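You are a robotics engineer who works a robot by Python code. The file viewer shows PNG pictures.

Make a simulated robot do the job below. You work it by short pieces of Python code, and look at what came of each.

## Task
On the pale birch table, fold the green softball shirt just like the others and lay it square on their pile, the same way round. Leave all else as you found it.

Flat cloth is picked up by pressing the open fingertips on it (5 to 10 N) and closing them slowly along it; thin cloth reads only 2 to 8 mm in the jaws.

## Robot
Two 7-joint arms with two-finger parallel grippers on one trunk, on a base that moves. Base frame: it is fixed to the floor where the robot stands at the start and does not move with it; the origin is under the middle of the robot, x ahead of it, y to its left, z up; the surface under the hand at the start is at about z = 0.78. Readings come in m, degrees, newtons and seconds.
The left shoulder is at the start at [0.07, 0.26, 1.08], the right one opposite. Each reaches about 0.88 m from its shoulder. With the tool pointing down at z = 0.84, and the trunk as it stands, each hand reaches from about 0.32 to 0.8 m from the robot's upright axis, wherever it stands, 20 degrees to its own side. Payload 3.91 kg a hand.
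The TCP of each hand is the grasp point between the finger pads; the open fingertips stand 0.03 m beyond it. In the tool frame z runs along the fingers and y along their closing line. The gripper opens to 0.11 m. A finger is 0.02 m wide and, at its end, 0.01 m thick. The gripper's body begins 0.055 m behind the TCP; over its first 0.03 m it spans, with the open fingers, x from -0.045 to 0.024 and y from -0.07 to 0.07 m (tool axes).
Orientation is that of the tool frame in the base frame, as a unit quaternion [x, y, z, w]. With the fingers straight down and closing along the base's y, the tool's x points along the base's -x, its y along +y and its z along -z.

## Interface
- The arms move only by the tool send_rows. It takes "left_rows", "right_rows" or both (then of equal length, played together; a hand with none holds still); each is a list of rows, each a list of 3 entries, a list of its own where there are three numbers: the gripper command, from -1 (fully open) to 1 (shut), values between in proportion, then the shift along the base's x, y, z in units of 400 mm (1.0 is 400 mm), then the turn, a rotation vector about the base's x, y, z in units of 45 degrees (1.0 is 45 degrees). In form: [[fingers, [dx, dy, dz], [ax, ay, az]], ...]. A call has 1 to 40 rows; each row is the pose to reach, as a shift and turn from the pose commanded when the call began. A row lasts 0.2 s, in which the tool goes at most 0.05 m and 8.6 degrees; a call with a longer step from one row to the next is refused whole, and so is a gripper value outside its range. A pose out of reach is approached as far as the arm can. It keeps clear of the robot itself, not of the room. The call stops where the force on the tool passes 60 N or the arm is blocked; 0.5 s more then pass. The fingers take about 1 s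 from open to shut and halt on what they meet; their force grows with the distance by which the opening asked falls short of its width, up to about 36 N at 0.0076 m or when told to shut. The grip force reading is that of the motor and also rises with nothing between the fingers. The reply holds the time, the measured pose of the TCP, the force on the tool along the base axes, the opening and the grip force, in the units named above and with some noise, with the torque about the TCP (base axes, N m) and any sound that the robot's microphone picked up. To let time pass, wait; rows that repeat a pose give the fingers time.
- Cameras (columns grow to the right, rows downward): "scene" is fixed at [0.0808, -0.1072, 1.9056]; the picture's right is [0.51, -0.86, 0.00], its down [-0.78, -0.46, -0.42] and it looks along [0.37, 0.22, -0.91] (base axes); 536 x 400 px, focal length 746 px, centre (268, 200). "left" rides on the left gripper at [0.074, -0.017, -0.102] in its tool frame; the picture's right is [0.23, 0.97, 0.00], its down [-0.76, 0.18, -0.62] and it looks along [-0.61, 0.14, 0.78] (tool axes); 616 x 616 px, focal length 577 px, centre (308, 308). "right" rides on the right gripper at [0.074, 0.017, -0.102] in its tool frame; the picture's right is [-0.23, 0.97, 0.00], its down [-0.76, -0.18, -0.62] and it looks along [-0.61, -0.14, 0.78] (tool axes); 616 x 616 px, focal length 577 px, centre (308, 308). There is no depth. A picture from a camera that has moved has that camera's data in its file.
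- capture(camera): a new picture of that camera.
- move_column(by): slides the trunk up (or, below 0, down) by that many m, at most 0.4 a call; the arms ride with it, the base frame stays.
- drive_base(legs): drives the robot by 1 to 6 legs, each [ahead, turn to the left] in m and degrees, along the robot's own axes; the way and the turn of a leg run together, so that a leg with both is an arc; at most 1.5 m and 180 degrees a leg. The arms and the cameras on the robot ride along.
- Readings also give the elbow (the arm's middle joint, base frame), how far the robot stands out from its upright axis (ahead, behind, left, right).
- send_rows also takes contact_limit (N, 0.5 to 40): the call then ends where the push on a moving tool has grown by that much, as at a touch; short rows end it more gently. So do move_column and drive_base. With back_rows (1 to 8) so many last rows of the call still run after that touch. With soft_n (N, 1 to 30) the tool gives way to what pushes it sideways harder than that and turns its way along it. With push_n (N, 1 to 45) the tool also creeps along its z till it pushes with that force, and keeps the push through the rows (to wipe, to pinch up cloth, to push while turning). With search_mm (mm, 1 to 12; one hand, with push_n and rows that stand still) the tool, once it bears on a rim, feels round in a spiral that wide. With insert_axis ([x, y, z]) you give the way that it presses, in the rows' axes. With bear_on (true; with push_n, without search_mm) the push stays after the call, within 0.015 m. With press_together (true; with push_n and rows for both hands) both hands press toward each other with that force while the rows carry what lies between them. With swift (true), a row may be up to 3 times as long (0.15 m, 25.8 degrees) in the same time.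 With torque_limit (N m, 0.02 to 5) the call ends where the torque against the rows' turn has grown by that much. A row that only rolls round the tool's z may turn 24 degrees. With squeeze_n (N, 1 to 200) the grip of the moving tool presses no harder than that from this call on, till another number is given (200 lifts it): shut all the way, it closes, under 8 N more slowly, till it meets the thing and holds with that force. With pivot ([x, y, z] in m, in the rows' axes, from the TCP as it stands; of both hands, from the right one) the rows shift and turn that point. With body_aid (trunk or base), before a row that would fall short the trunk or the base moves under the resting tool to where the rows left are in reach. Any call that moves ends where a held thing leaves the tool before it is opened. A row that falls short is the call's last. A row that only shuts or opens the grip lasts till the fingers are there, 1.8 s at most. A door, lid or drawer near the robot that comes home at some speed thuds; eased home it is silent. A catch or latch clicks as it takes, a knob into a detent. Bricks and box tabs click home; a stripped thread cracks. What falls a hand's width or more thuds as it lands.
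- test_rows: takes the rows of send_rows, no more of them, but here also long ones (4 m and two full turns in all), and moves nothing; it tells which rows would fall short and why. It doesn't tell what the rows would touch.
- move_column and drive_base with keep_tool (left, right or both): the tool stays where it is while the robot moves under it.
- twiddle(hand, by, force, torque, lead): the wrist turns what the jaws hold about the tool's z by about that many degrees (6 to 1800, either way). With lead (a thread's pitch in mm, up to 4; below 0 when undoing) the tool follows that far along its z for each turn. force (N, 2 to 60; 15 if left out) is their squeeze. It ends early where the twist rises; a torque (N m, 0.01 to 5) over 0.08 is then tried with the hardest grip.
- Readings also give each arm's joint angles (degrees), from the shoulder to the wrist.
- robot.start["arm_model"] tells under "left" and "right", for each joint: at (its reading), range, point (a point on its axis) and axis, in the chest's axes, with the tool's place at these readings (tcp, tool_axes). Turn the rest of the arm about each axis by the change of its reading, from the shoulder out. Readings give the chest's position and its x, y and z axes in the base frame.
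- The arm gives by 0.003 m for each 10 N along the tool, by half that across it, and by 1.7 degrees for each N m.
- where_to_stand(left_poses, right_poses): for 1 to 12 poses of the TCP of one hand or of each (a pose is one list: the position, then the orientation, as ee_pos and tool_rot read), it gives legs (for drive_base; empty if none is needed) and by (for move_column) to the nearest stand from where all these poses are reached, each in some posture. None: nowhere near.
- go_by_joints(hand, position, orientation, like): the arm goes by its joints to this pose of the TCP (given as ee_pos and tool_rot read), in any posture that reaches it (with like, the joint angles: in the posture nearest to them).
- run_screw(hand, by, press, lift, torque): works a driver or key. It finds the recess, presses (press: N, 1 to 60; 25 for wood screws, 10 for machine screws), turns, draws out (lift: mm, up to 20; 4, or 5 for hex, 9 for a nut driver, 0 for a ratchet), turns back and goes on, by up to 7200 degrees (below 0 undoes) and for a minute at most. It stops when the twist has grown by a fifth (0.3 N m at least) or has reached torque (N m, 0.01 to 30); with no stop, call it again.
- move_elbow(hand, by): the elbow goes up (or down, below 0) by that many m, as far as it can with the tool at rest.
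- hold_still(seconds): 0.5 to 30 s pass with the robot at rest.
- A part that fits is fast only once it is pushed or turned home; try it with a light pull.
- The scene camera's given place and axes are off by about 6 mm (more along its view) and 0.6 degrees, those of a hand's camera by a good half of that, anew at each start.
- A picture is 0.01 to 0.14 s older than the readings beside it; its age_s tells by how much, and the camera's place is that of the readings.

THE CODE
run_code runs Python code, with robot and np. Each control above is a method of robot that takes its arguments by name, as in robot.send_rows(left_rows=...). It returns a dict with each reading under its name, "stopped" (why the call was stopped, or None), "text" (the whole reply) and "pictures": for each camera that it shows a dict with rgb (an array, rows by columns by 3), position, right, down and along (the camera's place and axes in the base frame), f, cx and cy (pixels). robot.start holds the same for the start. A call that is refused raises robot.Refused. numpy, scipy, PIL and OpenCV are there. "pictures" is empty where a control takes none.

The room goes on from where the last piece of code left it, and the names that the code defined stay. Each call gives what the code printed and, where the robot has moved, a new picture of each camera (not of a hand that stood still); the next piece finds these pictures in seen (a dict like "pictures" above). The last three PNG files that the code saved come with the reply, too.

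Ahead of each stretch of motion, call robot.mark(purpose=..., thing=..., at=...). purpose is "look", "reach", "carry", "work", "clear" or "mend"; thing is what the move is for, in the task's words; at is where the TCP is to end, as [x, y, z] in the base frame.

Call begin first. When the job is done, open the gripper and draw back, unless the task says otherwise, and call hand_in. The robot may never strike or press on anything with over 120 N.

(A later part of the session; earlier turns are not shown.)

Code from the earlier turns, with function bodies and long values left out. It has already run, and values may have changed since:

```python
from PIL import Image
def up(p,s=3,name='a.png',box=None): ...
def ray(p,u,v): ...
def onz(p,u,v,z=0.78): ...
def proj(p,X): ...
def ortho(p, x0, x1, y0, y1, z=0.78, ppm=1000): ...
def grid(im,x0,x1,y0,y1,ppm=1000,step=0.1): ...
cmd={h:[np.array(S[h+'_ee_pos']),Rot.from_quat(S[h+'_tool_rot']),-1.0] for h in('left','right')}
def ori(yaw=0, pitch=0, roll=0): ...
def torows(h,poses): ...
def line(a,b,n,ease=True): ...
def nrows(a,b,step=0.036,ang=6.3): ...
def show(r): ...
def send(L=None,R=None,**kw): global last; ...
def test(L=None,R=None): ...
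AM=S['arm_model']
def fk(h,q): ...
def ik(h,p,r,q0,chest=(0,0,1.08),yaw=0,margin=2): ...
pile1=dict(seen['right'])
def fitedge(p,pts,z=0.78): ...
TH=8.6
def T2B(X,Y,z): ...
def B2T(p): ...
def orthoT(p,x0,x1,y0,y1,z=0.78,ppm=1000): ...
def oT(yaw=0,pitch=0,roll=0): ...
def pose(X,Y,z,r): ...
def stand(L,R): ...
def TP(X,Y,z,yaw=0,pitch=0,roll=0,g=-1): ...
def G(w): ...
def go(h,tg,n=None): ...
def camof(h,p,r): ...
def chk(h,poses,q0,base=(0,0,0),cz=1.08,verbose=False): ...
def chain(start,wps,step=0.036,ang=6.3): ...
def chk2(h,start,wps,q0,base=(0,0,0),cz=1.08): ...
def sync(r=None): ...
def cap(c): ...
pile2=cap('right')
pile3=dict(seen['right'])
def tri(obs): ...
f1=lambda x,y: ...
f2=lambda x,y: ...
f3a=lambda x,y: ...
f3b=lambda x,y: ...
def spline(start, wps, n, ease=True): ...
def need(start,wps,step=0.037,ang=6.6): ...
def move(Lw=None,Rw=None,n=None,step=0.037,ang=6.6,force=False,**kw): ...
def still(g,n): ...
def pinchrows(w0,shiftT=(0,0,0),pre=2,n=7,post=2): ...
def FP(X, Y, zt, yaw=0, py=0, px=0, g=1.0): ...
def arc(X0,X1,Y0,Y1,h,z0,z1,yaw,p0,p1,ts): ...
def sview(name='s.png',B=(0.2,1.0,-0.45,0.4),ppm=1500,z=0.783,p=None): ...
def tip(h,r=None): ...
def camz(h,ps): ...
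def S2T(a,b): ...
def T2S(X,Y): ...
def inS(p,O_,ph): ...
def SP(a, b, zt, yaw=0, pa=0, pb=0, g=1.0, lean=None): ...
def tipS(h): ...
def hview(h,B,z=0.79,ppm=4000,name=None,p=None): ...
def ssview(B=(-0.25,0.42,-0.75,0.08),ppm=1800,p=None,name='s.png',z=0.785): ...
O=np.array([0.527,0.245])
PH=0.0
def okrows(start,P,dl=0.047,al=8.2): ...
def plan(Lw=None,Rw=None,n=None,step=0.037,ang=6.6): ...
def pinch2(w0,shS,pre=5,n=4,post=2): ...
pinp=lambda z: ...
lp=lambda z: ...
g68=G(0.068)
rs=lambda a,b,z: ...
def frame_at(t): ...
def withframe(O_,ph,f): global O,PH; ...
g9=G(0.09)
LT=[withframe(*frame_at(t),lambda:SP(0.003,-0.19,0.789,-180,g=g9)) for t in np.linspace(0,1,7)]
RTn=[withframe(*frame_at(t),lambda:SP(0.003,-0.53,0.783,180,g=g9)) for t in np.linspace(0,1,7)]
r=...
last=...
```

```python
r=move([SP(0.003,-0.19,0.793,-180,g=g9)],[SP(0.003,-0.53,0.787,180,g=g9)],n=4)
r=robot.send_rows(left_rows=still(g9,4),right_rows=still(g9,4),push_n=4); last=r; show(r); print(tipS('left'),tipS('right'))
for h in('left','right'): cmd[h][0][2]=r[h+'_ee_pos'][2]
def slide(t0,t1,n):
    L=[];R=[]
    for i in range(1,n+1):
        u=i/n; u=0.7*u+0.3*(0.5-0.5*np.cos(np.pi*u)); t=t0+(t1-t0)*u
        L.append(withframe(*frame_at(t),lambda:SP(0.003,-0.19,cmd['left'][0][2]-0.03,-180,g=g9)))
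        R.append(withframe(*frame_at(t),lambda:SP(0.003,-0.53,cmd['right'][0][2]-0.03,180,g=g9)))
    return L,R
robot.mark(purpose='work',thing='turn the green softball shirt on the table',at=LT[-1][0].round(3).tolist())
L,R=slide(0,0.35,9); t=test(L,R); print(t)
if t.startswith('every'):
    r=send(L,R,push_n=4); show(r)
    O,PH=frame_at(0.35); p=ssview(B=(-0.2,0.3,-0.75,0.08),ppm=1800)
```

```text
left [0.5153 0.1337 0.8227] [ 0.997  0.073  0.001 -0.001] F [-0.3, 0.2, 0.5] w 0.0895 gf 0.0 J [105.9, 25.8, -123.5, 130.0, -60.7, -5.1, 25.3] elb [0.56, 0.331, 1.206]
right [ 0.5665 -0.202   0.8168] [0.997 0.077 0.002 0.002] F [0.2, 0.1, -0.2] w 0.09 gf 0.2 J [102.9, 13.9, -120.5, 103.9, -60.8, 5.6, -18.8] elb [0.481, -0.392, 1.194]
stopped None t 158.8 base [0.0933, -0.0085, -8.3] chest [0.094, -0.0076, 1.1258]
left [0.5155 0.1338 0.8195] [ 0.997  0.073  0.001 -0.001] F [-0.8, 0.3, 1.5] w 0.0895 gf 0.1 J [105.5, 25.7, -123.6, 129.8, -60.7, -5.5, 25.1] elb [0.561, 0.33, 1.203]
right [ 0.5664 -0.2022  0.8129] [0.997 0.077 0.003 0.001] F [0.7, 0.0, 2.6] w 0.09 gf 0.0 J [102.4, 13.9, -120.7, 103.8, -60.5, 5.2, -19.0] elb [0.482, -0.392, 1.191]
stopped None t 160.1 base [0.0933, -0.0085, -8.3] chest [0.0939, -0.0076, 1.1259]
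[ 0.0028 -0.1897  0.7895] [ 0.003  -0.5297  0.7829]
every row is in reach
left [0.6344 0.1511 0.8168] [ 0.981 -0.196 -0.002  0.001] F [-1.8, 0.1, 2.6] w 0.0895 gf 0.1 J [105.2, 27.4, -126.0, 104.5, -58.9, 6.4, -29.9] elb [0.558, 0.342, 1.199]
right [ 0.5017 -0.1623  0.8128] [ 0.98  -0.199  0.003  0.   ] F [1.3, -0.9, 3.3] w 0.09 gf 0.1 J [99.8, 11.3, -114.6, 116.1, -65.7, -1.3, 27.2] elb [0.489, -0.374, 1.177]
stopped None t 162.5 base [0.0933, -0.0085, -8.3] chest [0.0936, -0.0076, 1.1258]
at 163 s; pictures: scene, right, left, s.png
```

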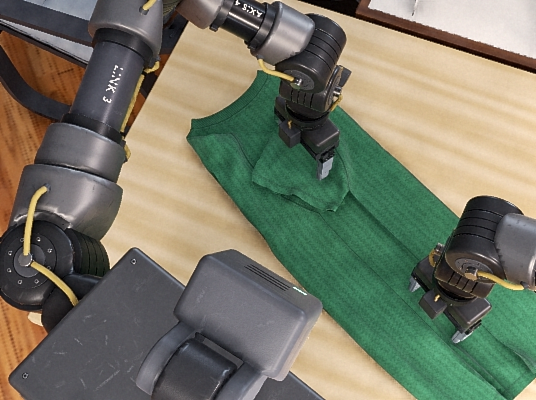

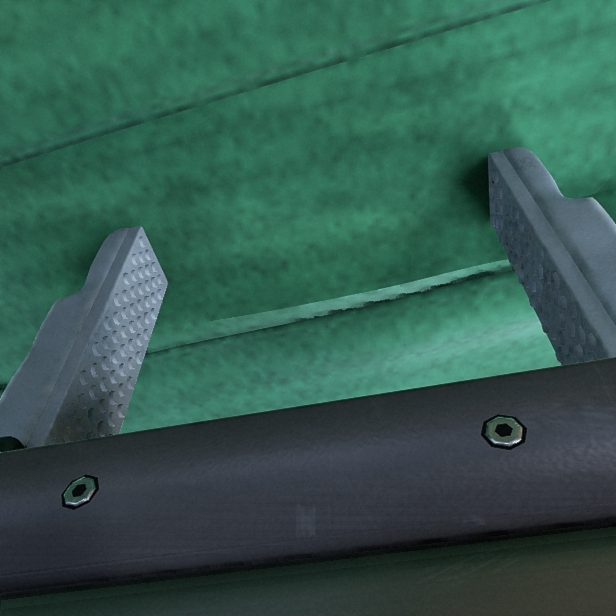

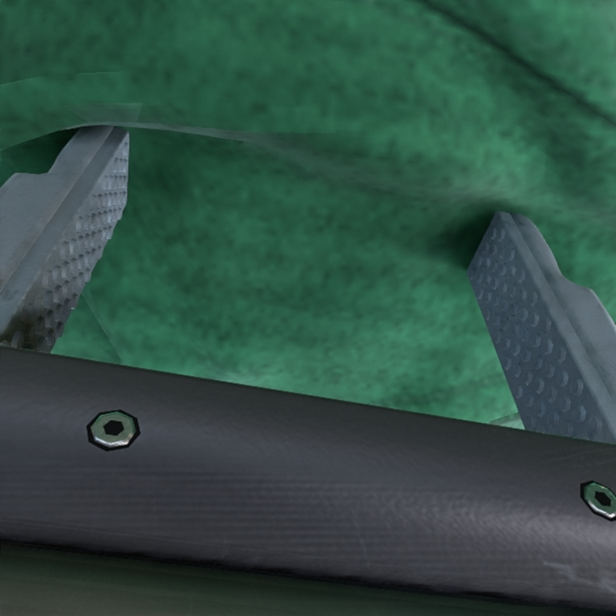

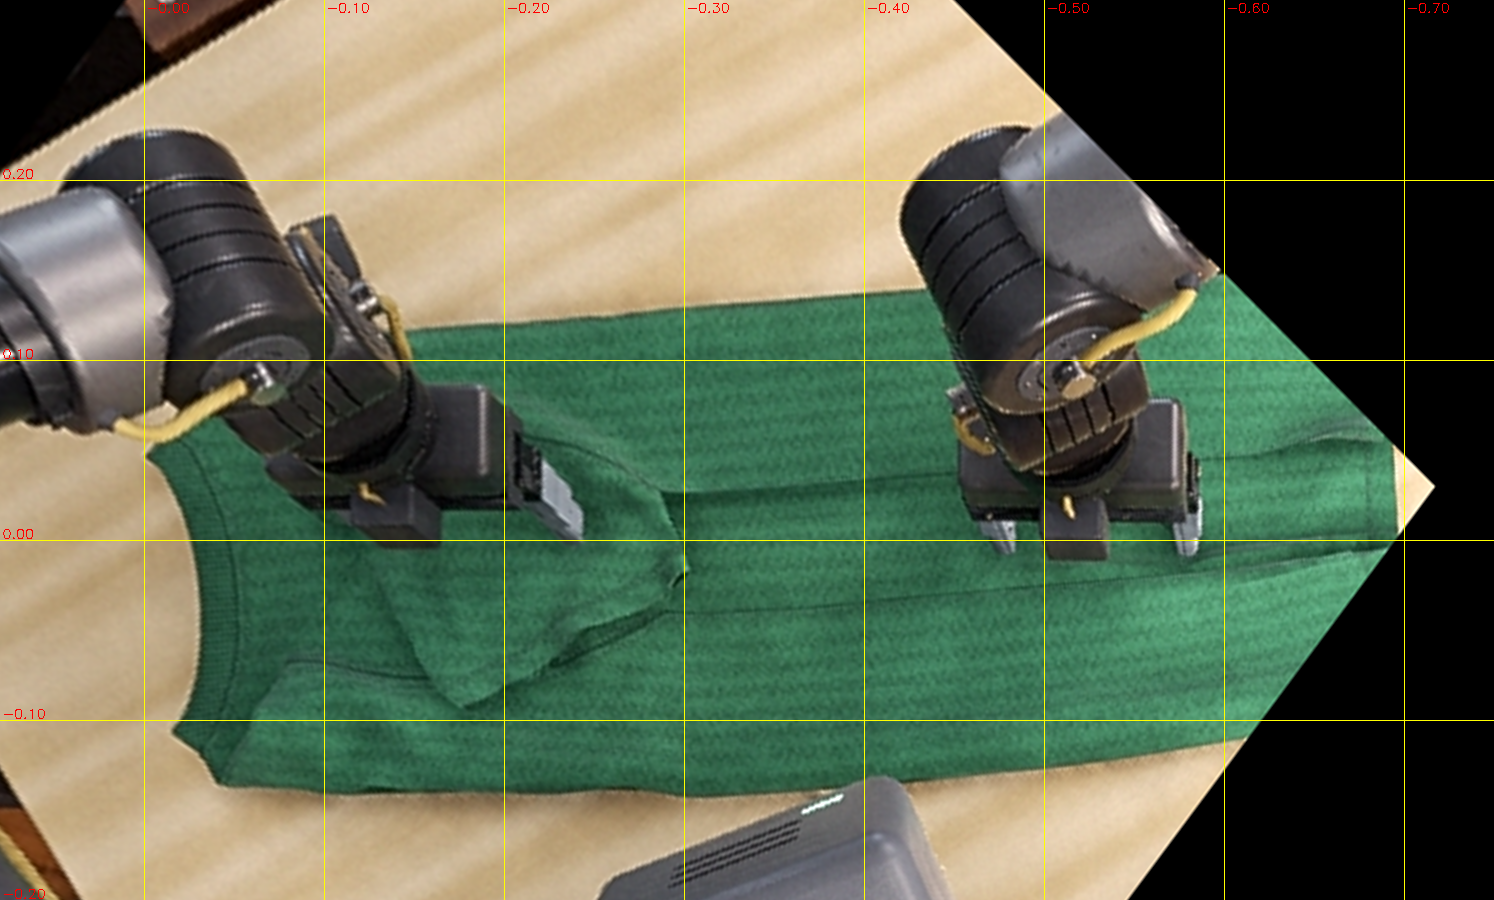

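```python
for h in('left','right'): cmd[h][0][2]=last[h+'_ee_pos'][2]
L,R=slide(0.35,1.04,17); t=test(L,R); print(t,okrows(cmd['left'],L),okrows(cmd['right'],R))
if t.startswith('every'):
    r=send(L,R,push_n=5); show(r); print(tip('left'),tip('right'))
    p=sview(B=(0.15,1.0,-0.35,0.25),ppm=1600)
```

```text
every row is in reach True True
left [0.7454 0.0622 0.8163] [ 0.738 -0.674  0.    -0.001] F [-0.4, 2.0, 4.5] w 0.0895 gf 0.3 J [103.5, 5.4, -137.6, 68.7, -49.7, 28.1, -98.7] elb [0.572, 0.201, 1.192]
right [0.407  0.0308 0.8126] [ 0.738 -0.675 -0.001  0.001] F [-0.3, -1.0, 5.3] w 0.09 gf 0.0 J [94.0, -18.5, -103.9, 109.5, -74.3, -1.2, 114.1] elb [0.493, -0.1781, 1.143]
stopped None t 167.1 base [0.0933, -0.0085, -8.3] chest [0.0934, -0.0081, 1.1258]
[ 0.7464 -0.0499  0.7863] [ 0.4069 -0.0304  0.7826]
at 167 s; pictures: scene, right, left, s.png
```

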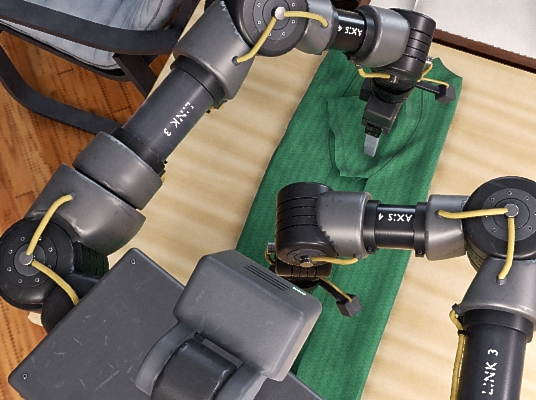

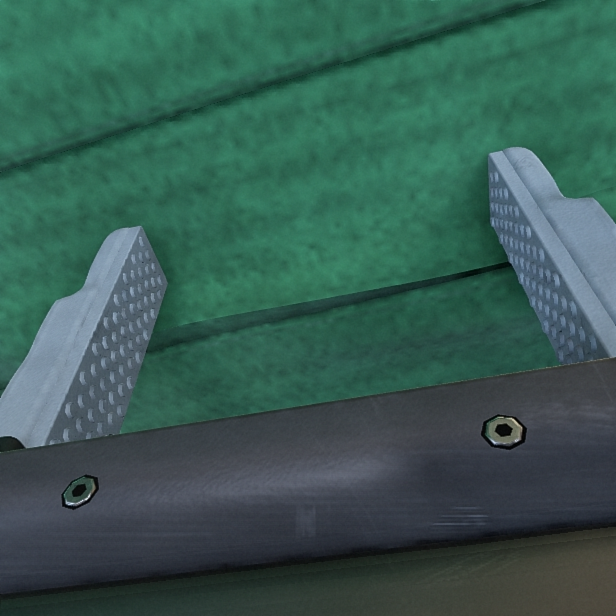

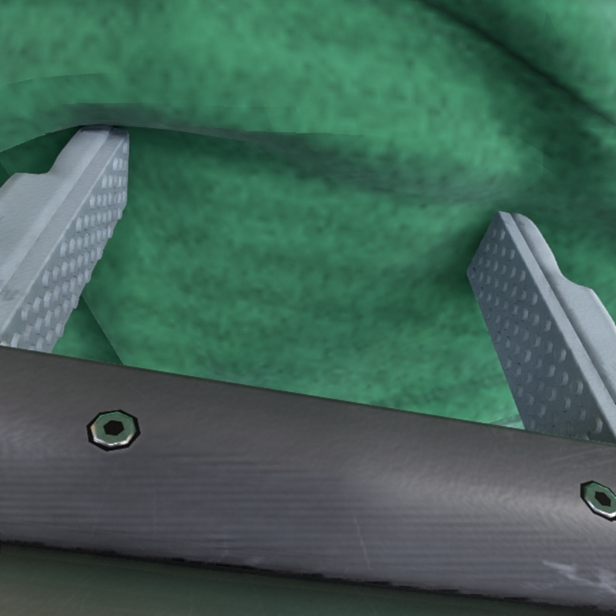

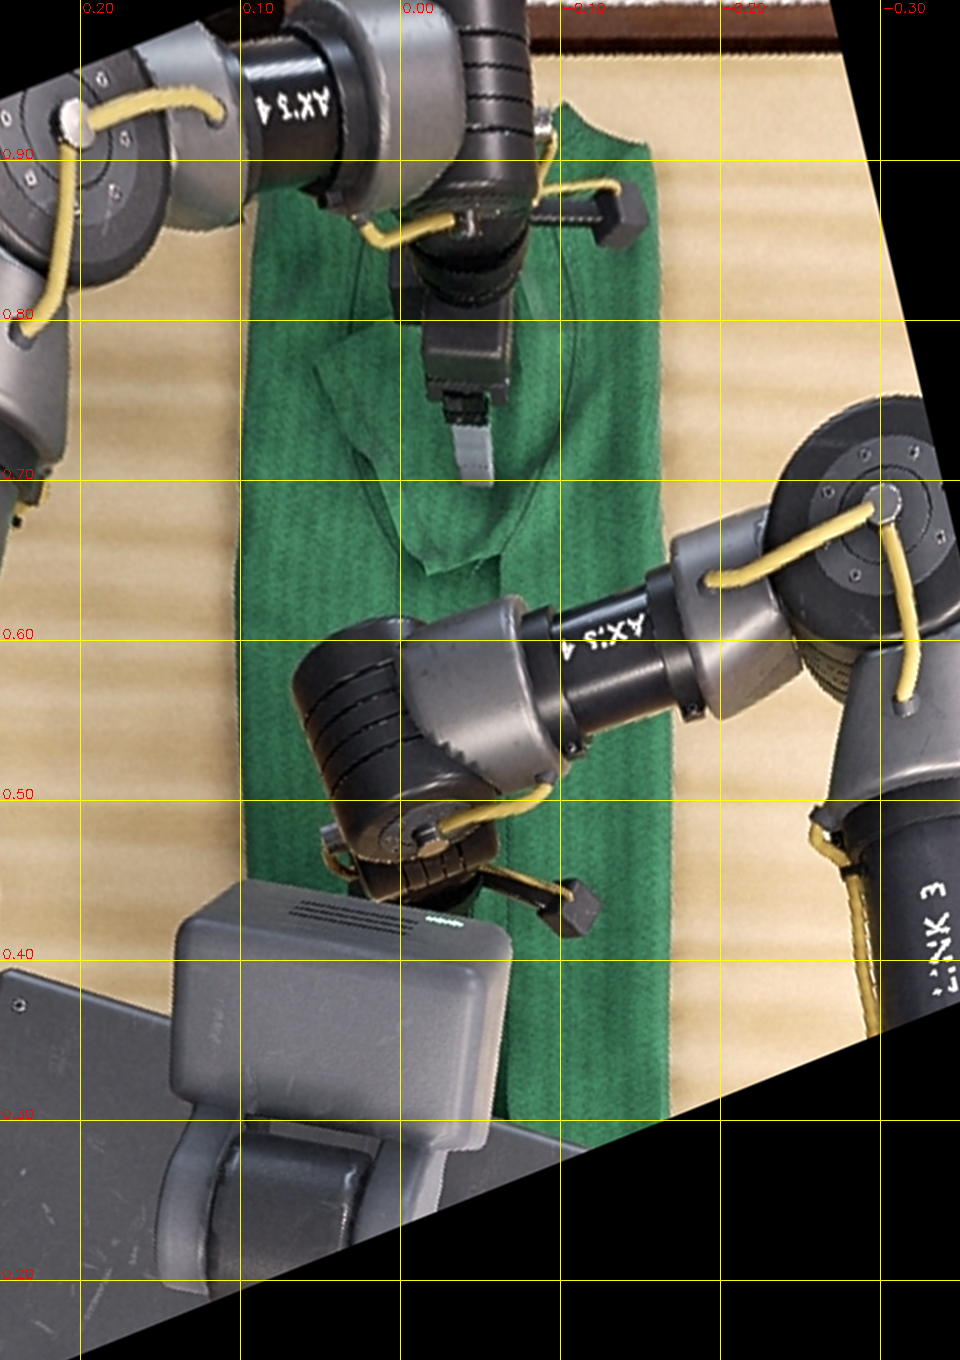

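```python
sync()
def shifted(h,dX,dY,dz=0,g=None): return (cmd[h][0]+T2B(dX,dY,dz),cmd[h][1],cmd[h][2] if g is None else g)
r=move([shifted('left',-0.05,0.01)],[shifted('right',-0.05,-0.006)],n=6,push_n=5)
sync(); print(tip('left'),tip('right'))
g27=G(0.027)
robot.mark(purpose='reach',thing='collar end of the green softball shirt',at=FP(0.865,0.05,0.783,-270)[0].round(3).tolist())
r=move([shifted('left',0,0.003,0.035),FP(0.745,0.07,0.86,-270,0,-8,g=g27)],[shifted('right',0,-0.003,0.035),FP(0.55,-0.125,0.87,90,0,5,g=G(0.05)),FP(0.70,-0.135,0.86,90,6,8,g=g27)])
p=sview(B=(0.15,1.0,-0.35,0.25),ppm=1600)
```

```text
left [0.6954 0.0641 0.8162] [ 0.738 -0.674  0.002 -0.001] F [1.6, -0.5, 5.0] w 0.0893 gf 0.0 J [105.9, 9.9, -133.7, 84.2, -50.4, 19.2, -91.5] elb [0.571, 0.23, 1.208]
right [0.3589 0.0188 0.8125] [ 0.737 -0.676  0.    -0.001] F [2.0, 1.2, 6.5] w 0.09 gf 0.0 J [93.2, -20.3, -103.2, 119.4, -76.0, -4.5, 125.7] elb [0.49, -0.166, 1.138]
stopped None t 172.6 base [0.0933, -0.0085, -8.3] chest [0.0937, -0.0076, 1.1259]
[ 0.6973 -0.0407  0.7862] [ 0.3577 -0.035   0.7825]
left [0.7241 0.1844 0.8872] [ 0.755 -0.652  0.054  0.047] F [-0.3, 0.2, 0.2] w 0.0264 gf 0.1 J [110.8, 31.7, -126.1, 87.4, -57.7, 21.3, -106.5] elb [0.542, 0.37, 1.228]
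right [ 0.7097 -0.0339  0.8878] [ 0.759 -0.646 -0.02  -0.083] F [0.3, -0.3, 0.6] w 0.0271 gf 0.1 J [103.0, -12.2, -117.8, 55.3, -60.4, 27.6, 56.7] elb [0.496, -0.22, 1.194]
stopped None t 176.1 base [0.0933, -0.0085, -8.3] chest [0.0942, -0.0077, 1.1257]
at 176 s; pictures: scene, right, left, s.png
```

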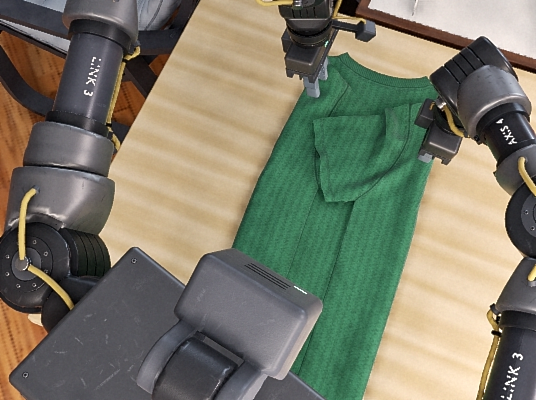

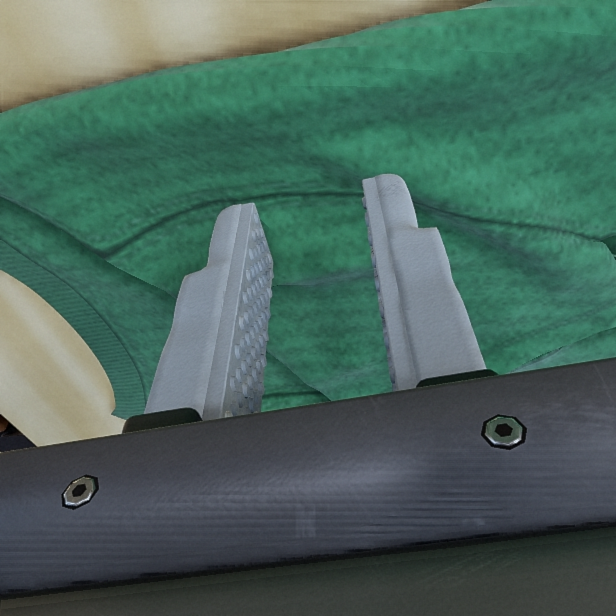

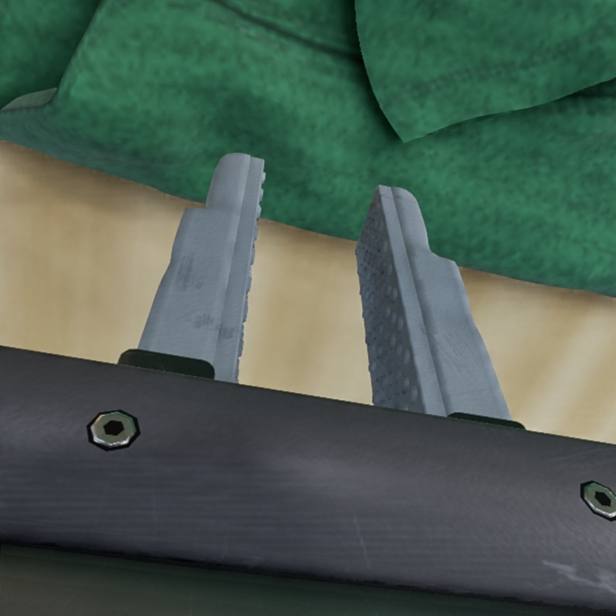

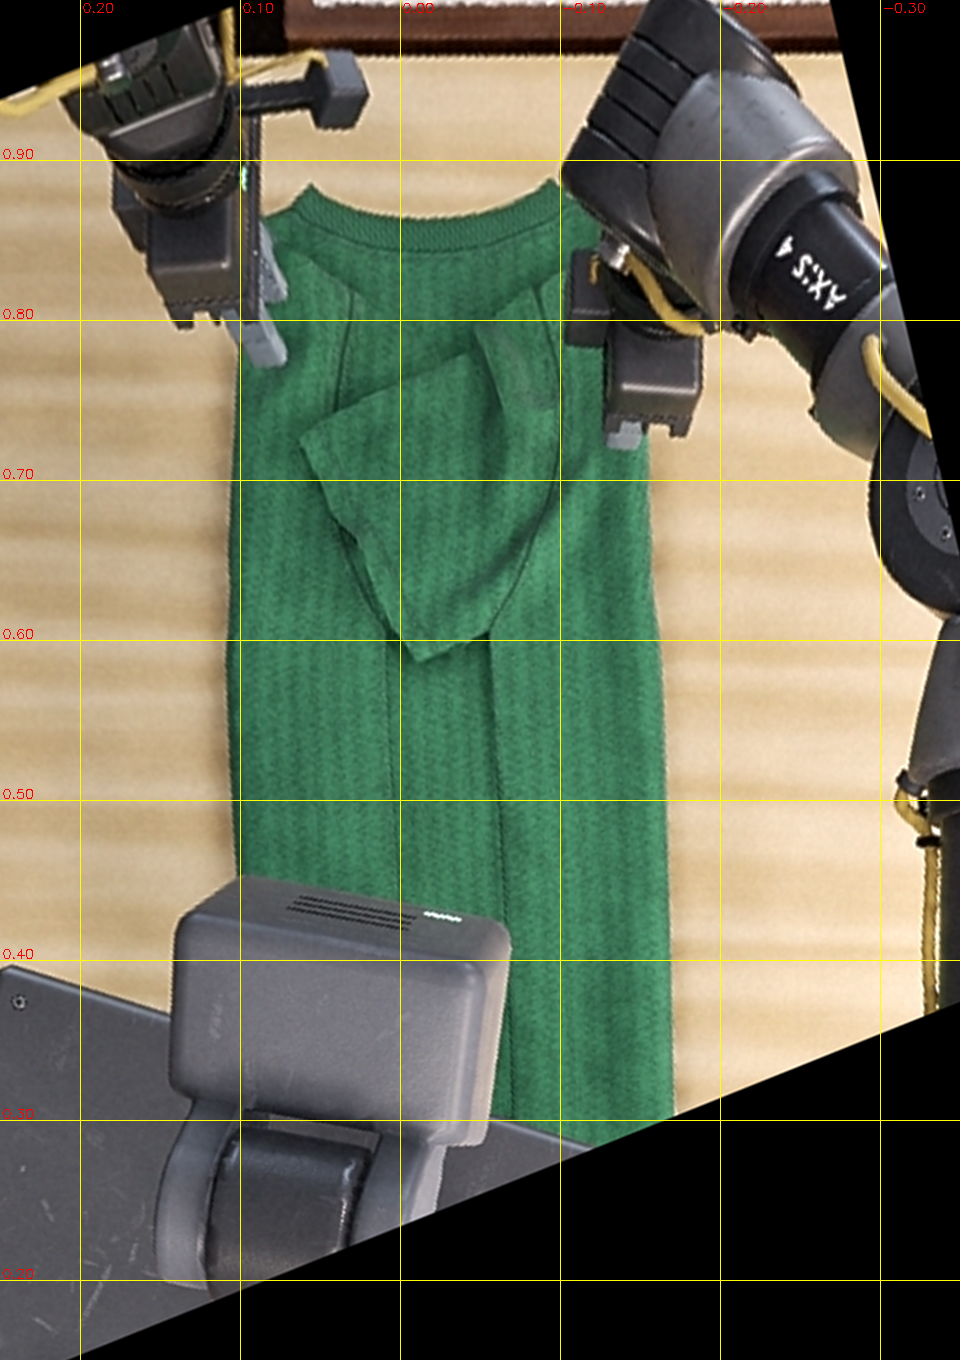

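```python
import inspect
ps=sview('s.png',B=(0.15,1.0,-0.45,0.4),ppm=1100)
up(ps,2,'a.png')
pl_=cap('left'); pr_=cap('right')
Image.fromarray(np.hstack([pl_['rgb'],pr_['rgb']])).save('b.png')
show(last)
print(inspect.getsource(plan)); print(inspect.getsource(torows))
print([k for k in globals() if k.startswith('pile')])
```

```text
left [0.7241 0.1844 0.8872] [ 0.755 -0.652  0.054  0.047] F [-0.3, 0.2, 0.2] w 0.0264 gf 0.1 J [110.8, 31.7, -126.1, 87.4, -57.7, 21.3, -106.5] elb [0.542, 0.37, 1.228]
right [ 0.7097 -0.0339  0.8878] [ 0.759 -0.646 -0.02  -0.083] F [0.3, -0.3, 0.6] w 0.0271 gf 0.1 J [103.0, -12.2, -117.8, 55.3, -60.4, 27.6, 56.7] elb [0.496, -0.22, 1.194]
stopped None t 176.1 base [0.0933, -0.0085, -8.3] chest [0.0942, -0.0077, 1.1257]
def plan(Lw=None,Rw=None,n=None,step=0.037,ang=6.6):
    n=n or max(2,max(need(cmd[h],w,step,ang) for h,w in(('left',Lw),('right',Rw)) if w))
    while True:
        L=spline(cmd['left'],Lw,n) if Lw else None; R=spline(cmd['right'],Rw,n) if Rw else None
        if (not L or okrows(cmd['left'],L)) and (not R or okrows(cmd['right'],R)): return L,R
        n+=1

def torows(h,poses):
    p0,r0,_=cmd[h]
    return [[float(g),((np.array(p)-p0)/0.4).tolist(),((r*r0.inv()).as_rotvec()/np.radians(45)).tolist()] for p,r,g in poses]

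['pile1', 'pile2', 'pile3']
at 176 s; pictures: s.png, a.png, b.png
```

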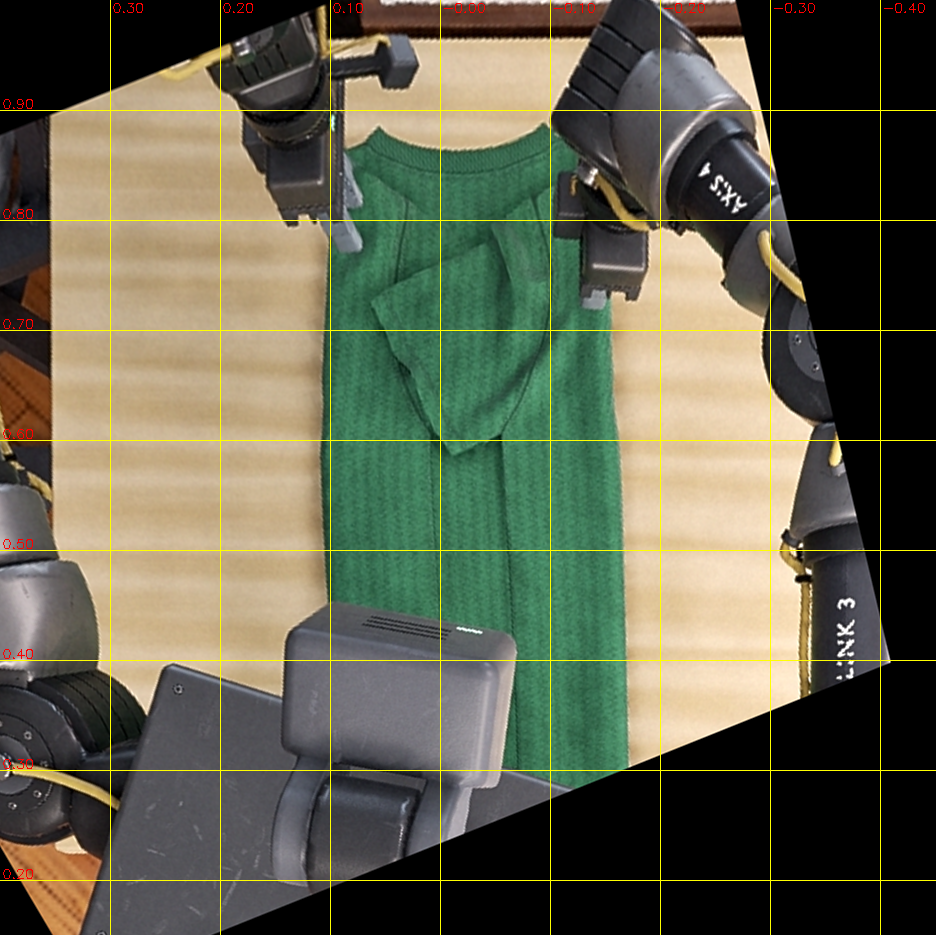

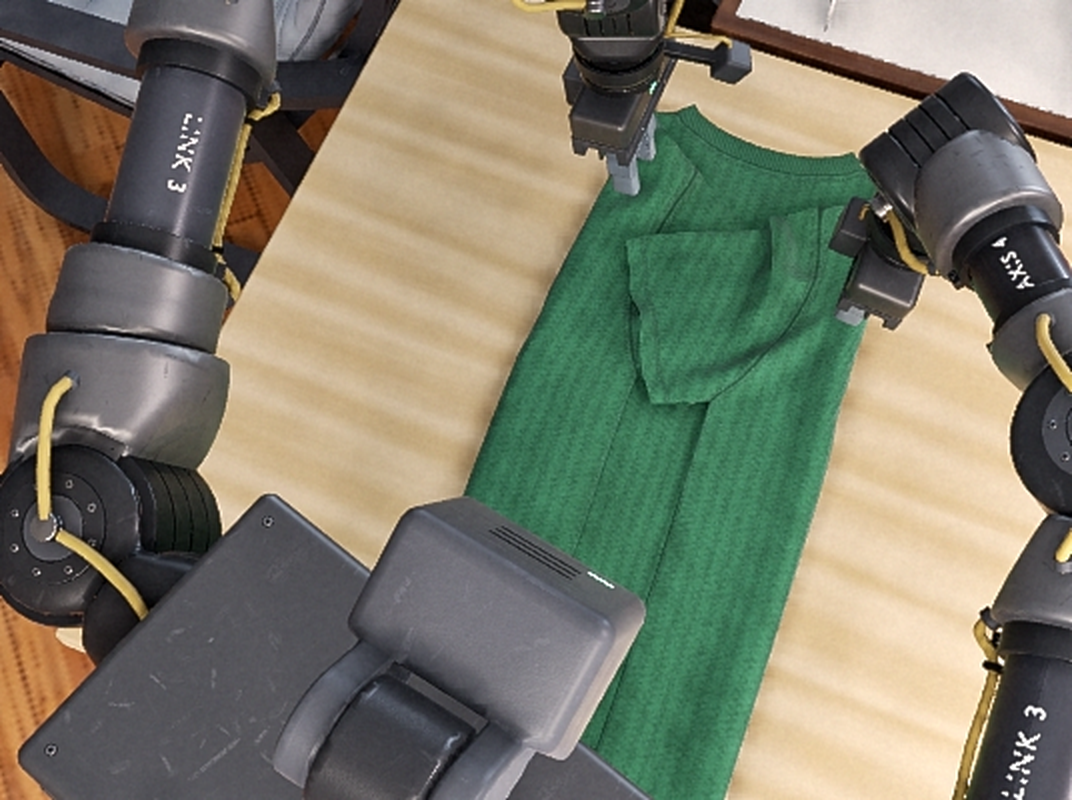

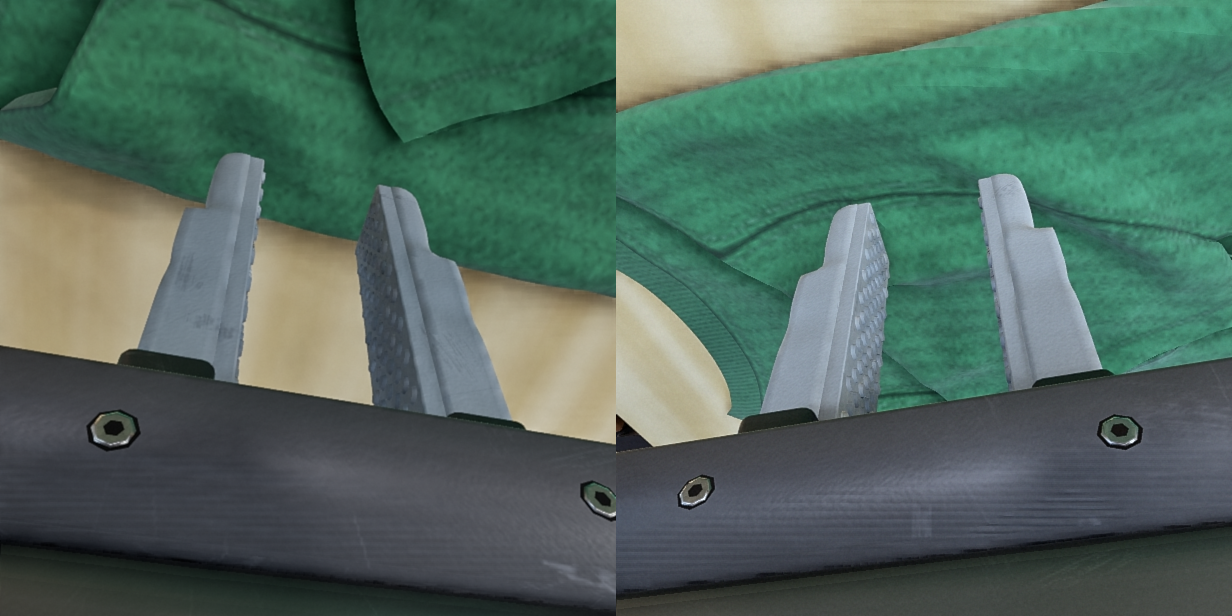

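```python
for i,p in enumerate([pile1,pile2,pile3]):
    print(type(p), p.keys() if isinstance(p,dict) else None)
    up(p,1.6,f'p{i}.png')
```

```text
<class 'dict'> dict_keys(['position', 'right', 'down', 'along', 'f', 'cx', 'cy', 'age_s', 'rgb'])
<class 'dict'> dict_keys(['position', 'right', 'down', 'along', 'f', 'cx', 'cy', 'age_s', 'rgb'])
<class 'dict'> dict_keys(['position', 'right', 'down', 'along', 'f', 'cx', 'cy', 'age_s', 'rgb'])
at 176 s; pictures: p0.png, p1.png, p2.png
```

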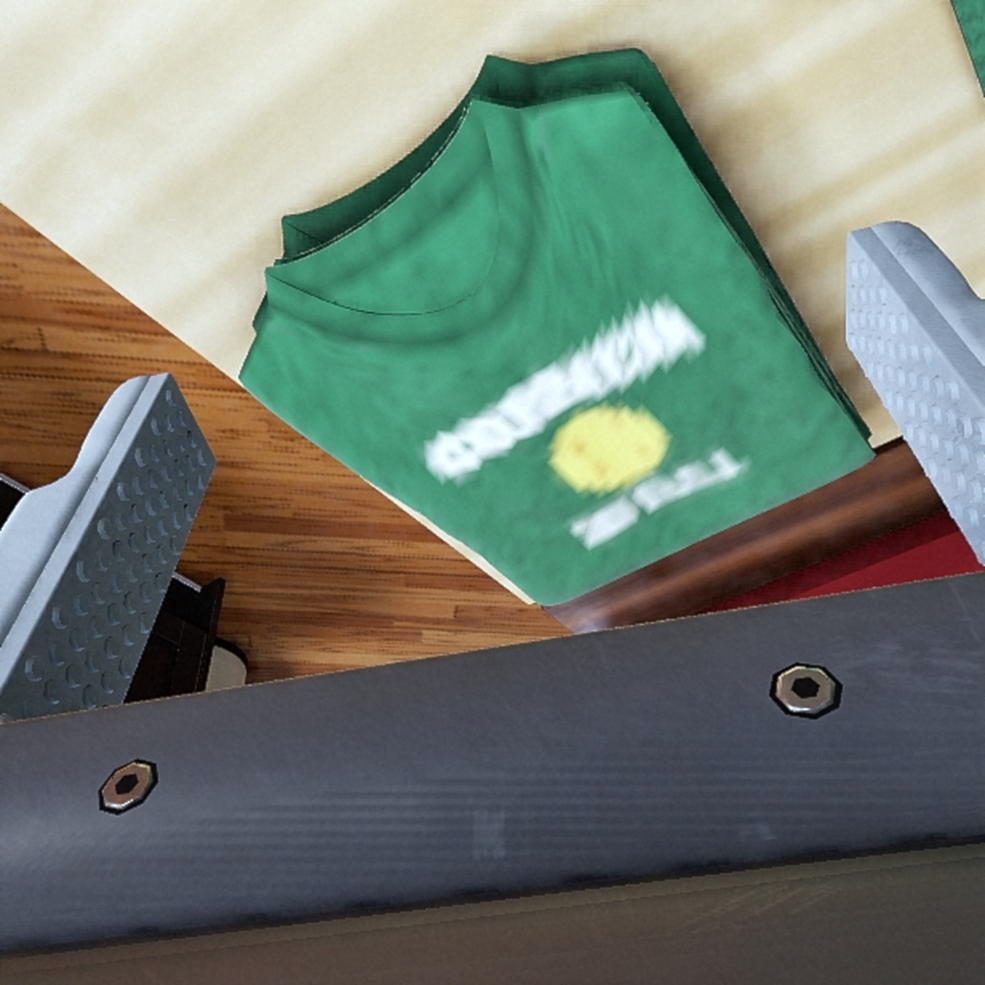

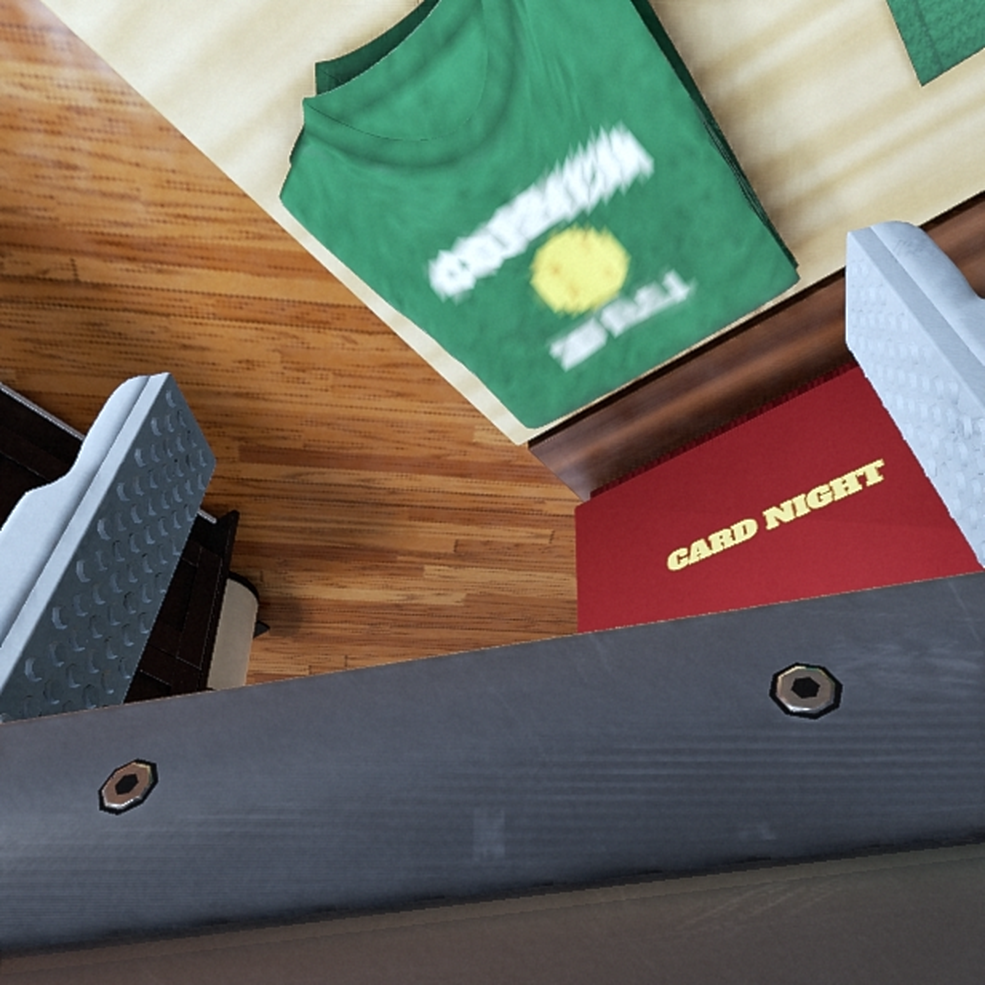

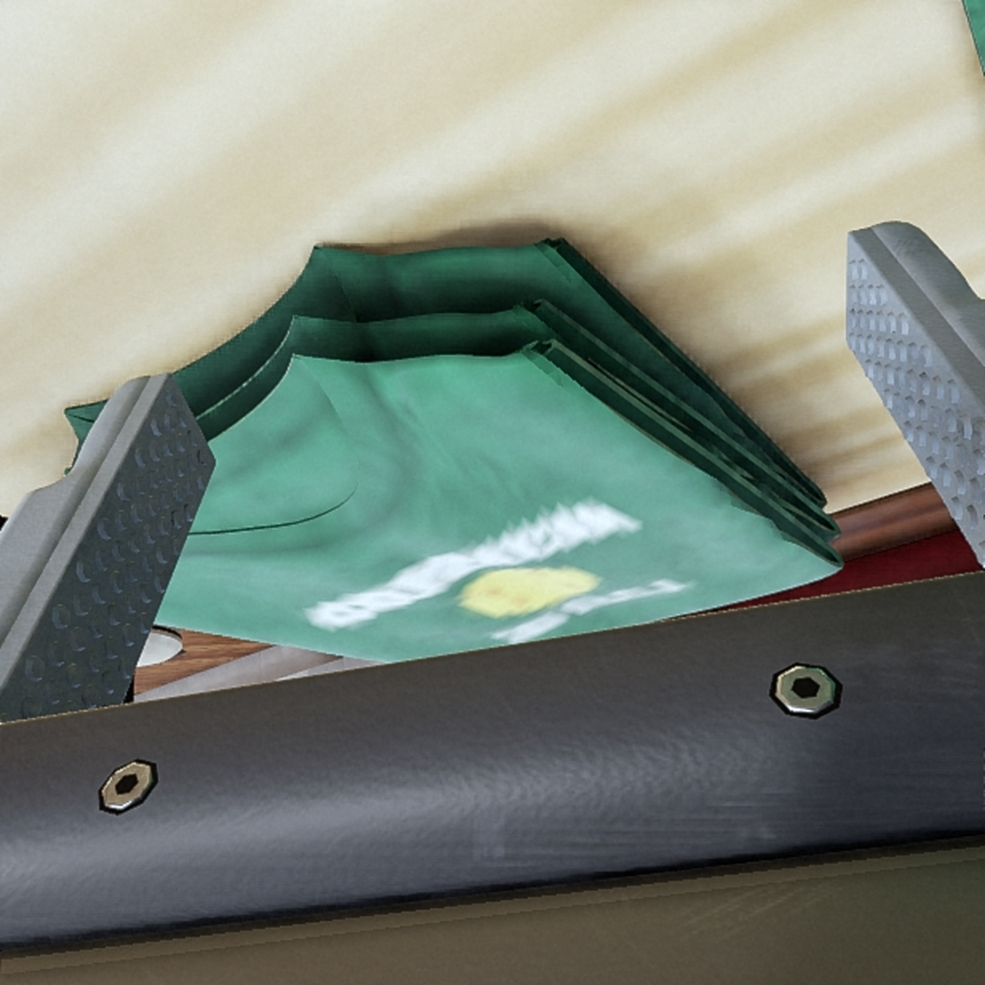

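```python
O=np.array([0.,0.]); PH=0.0
g27=G(0.027)
def baseB(X,Y,hT):
    b=T2B(X,Y,0); return (b[0],b[1],hT+TH)
qL=last['left_joint angles']; qR=last['right_joint angles']
b1=baseB(0.203,-0.038,0)
PLp=lambda z,X=0.853,py=0:FP(X,0.066,z,-270,py,-8,g27)
PRp=lambda z,X=0.853,py=0:FP(X,-0.105,z,90,py,8,g27)
for h,P,q in(('left',PLp,qL),('right',PRp,qR)):
    o=chk2(h,tuple(cmd[h]),[P(0.80),P(0.782),P(0.88,0.76,35),P(0.88,0.70,55)],q,b1,1.126)
    print(h); [print(' ',x) for x in o]
    for Xb in(-0.2,-0.3):
        d=0.203-Xb
        b2=baseB(Xb,-0.038,0)
        o2=chk2(h,P(0.88,0.70-d,55),[P(0.83,0.21,75),P(0.795,0.18,90),P(0.76,0.18,120)],o[-1][1],b2,1.126)
        print(' Xb',Xb); [print('   ',x) for x in o2]
print(AM['left']['range'])
```

```text
left
  (0, [100, 4, -129, 61, -52, 30, -116])
  (0, [98, 4, -129, 60, -51, 30, -116])
  (0, [114, 15, -124, 122, -54, -29, -81])
  (5, [116, -20, -145, 140, -82, -58, -11])
 Xb -0.2
    (97, [110, -21, -145, 136, -82, -60, -17])
    (124, [82, 4, -145, 128, -23, -113, -108])
    (168, [67, -7, -145, 90, -40, -113, -92])
 Xb -0.3
    (43, [77, 20, -121, 129, -41, -108, -113])
    (39, [83, 4, -145, 119, -28, -113, -101])
    (99, [37, -21, -145, 11, -82, -113, -34])
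right
  (0, [99, 0, -126, 56, -56, 30, 64])
  (0, [97, -1, -126, 55, -55, 30, 63])
  (0, [112, 10, -120, 118, -58, -28, 102])
  (4, [116, -21, -139, 136, -82, -53, 165])
 Xb -0.2
    (98, [107, -21, -145, 132, -82, -64, 160])
    (123, [81, -2, -145, 125, -16, -113, 67])
    (168, [31, -21, -145, 12, -82, -113, 145])
 Xb -0.3
    (58, [99, -12, -145, 118, -82, -75, 147])
    (36, [82, -1, -145, 116, -21, -113, 73])
    (107, [42, -21, -145, 22, -82, -113, 140])
[[-66.0, 170.0], [-23.0, 147.0], [-147.0, 147.0], [2.0, 144.0], [-84.0, 84.0], [-115.0, 115.0], [-172.0, 172.0]]
at 176 s; pictures: none, as the robot has not moved
```

```python
import itertools
for h,P,q in(('left',PLp,qL),('right',PRp,qR)):
    o=chk2(h,tuple(cmd[h]),[P(0.80),P(0.782),P(0.88,0.76,35)],q,b1,1.126)
    print(h,o[-1])
    for Xb,cz in itertools.product((-0.25,-0.35,-0.45,-0.55),(1.126,1.0)):
        d=0.203-Xb
        b2=baseB(Xb,-0.038,0)
        s=P(0.88,0.76-d,35); W=[P(0.88,max(0.27,0.76-d),45),P(0.83,0.21,70),P(0.795,0.18,90),P(0.76,0.20,120)]
        if 0.76-d<0.27: s=W[0]
        o2=chk2(h,s,W,o[-1][1],b2,cz)
        print(' Xb',Xb,cz,[x[0] for x in o2],o2[-2][1],o2[-1][1])
```

```text
left (0, [114, 15, -124, 122, -54, -29, -81])
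 Xb -0.25 1.126 [0, 38, 51, 114] [47, 26, -84, 136, -82, -113, -113] [33, -21, -145, 7, -82, -113, -32]
 Xb -0.25 1.0 [0, 63, 119, 135] [126, -21, -145, 141, -82, -61, -14] [60, 27, -79, 142, -82, -113, -122]
 Xb -0.35 1.126 [0, 2, 16, 70] [82, 4, -145, 113, -33, -113, -96] [46, -19, -145, 22, -82, -113, -38]
 Xb -0.35 1.0 [0, 10, 34, 82] [101, 7, -145, 132, -13, -113, -114] [91, -1, -145, 102, -38, -113, -92]
 Xb -0.45 1.126 [0, 0, 6, 16] [83, 0, -144, 96, -59, -103, -69] [58, -13, -145, 40, -82, -113, -40]
 Xb -0.45 1.0 [0, 0, 0, 37] [97, 11, -131, 115, -50, -100, -90] [84, -4, -145, 80, -55, -113, -71]
 Xb -0.55 1.126 [0, 0, 17, 31] [76, 9, -145, 72, 49, -63, -170] [45, -5, -145, 4, 64, -46, -167]
 Xb -0.55 1.0 [0, 0, 8, 50] [95, 14, -145, 94, 44, -71, -170] [51, -5, -140, 4, 68, -43, -170]
right (0, [112, 10, -120, 118, -58, -28, 102])
 Xb -0.25 1.126 [0, 63, 84, 126] [82, -1, -145, 121, -18, -113, 70] [39, -21, -145, 20, -82, -113, 141]
 Xb -0.25 1.0 [0, 51, 118, 135] [125, -21, -142, 137, -82, -61, 162] [94, -5, -145, 115, -24, -113, 72]
 Xb -0.35 1.126 [0, 23, 12, 64] [82, -1, -145, 111, -25, -113, 78] [48, -21, -145, 26, -82, -113, 139]
 Xb -0.35 1.0 [0, 7, 53, 78] [101, 1, -145, 129, -3, -113, 58] [89, -5, -145, 99, -34, -113, 84]
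 Xb -0.45 1.126 [0, 0, 0, 17] [84, -4, -145, 95, -44, -100, 99] [59, -15, -145, 41, -80, -113, 136]
 Xb -0.45 1.0 [0, 0, 0, 30] [85, 12, -113, 111, -72, -102, 92] [83, -7, -145, 77, -53, -113, 105]
 Xb -0.55 1.126 [0, 0, 0, 33] [73, 6, -145, 70, 58, -65, 0] [45, -8, -145, 4, 62, -47, 12]
 Xb -0.55 1.0 [0, 0, 0, 0] [92, 9, -145, 91, 51, -74, 4] [59, -2, -140, 31, 79, -49, -12]
at 176 s; pictures: none, as the robot has not moved
```

```python
O=np.array([0.885,-0.0195]); PH=1.8
robot.mark(purpose="reach",thing="green softball shirt (collar end)",at=T2B(0.855,0.066,0.812).tolist())
r=robot.drive_base(legs=[[0.09,18.7]],keep_tool='both'); last=r; show(r); print(r['text'][:300])
print(tip('left'),tip('right'),B2T(list(r['robot x, y, heading'][:2])+[0]),r['robot x, y, heading'][2]-TH)
```

```text
left [0.7251 0.1823 0.8871] [ 0.755 -0.652  0.052  0.047] F [-0.1, 0.2, 0.2] w 0.0264 gf 0.1 J [108.2, 11.7, -118.6, 88.0, -57.7, 20.9, -103.4] elb [0.553, 0.376, 1.228]
right [ 0.7087 -0.0355  0.8873] [ 0.756 -0.649 -0.019 -0.087] F [0.5, 0.0, 0.6] w 0.0271 gf 0.1 J [106.4, 22.3, -110.4, 109.6, -63.4, 3.7, 88.7] elb [0.663, -0.302, 1.217]
stopped None t 179.8 base [0.1806, -0.0026, 10.4] chest [0.1834, -0.0059, 1.1251]
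time_s: 179.8
left_ee_pos: [0.7251, 0.1823, 0.8871]
left_tool_rot: [0.755, -0.652, 0.052, 0.047]
left_contact_force: [-0.1, 0.2, 0.2]
left_wrist_torque: [-0.02, -0.01, 0.0]
left_gripper_width: 0.0264
left_grip_force: 0.1
left_joint angles: [108.2, 11.7, -118.6, 88.0, -57.7, 20.9, -103.4]
left_elbow:
[0.7441 0.0676 0.8574] [ 0.6986 -0.1368  0.8578] [ 0.17818061 -0.02957685  0.        ] 1.8000000000000007
at 180 s; pictures: scene
```

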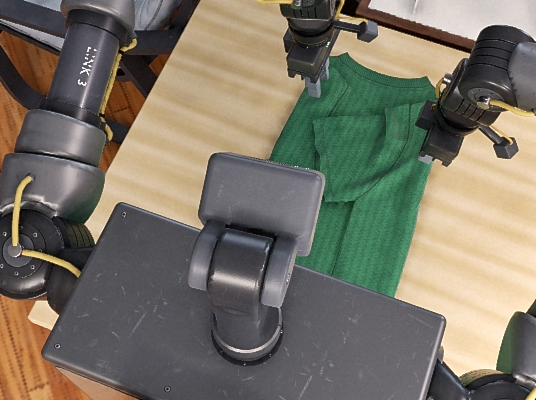

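```python
sync()
PL=lambda a,z,pa=0,g=g27,b=0.083,pb=-8:SP(a,b,z,-270,pa,pb,g)
PR=lambda a,z,pa=0,g=g27,b=-0.083,pb=8:SP(a,b,z,90,pa,pb,g)
r=move([PL(-0.06,0.835),PL(-0.028,0.803)],[PR(-0.06,0.835),PR(-0.028,0.803)])
print(tipS('left'),tipS('right'))
pl_=hview('left',(-0.10,0.04,0.0,0.16),z=0.784,ppm=5000)
pr_=hview('right',(-0.10,0.04,-0.16,0.0),z=0.784,ppm=5000)
```

```text
left [0.8345 0.1937 0.8324] [ 0.766 -0.639  0.052  0.045] F [-0.5, 0.2, 0.2] w 0.0264 gf 0.1 J [97.7, -4.4, -132.6, 44.8, -53.7, 39.4, -119.7] elb [0.584, 0.278, 1.155]
right [0.8664 0.0219 0.8327] [ 0.768 -0.637 -0.054 -0.043] F [0.4, 0.0, 0.5] w 0.0271 gf 0.1 J [95.7, -2.7, -125.7, 41.6, -61.6, 35.4, 51.8] elb [0.662, -0.14, 1.145]
stopped None t 181.2 base [0.1806, -0.0026, 10.4] chest [0.1833, -0.0062, 1.1252]
[-0.0283  0.083   0.8027] [-0.0279 -0.0835  0.803 ]
at 181 s; pictures: scene, right, left, left.png, right.png
```

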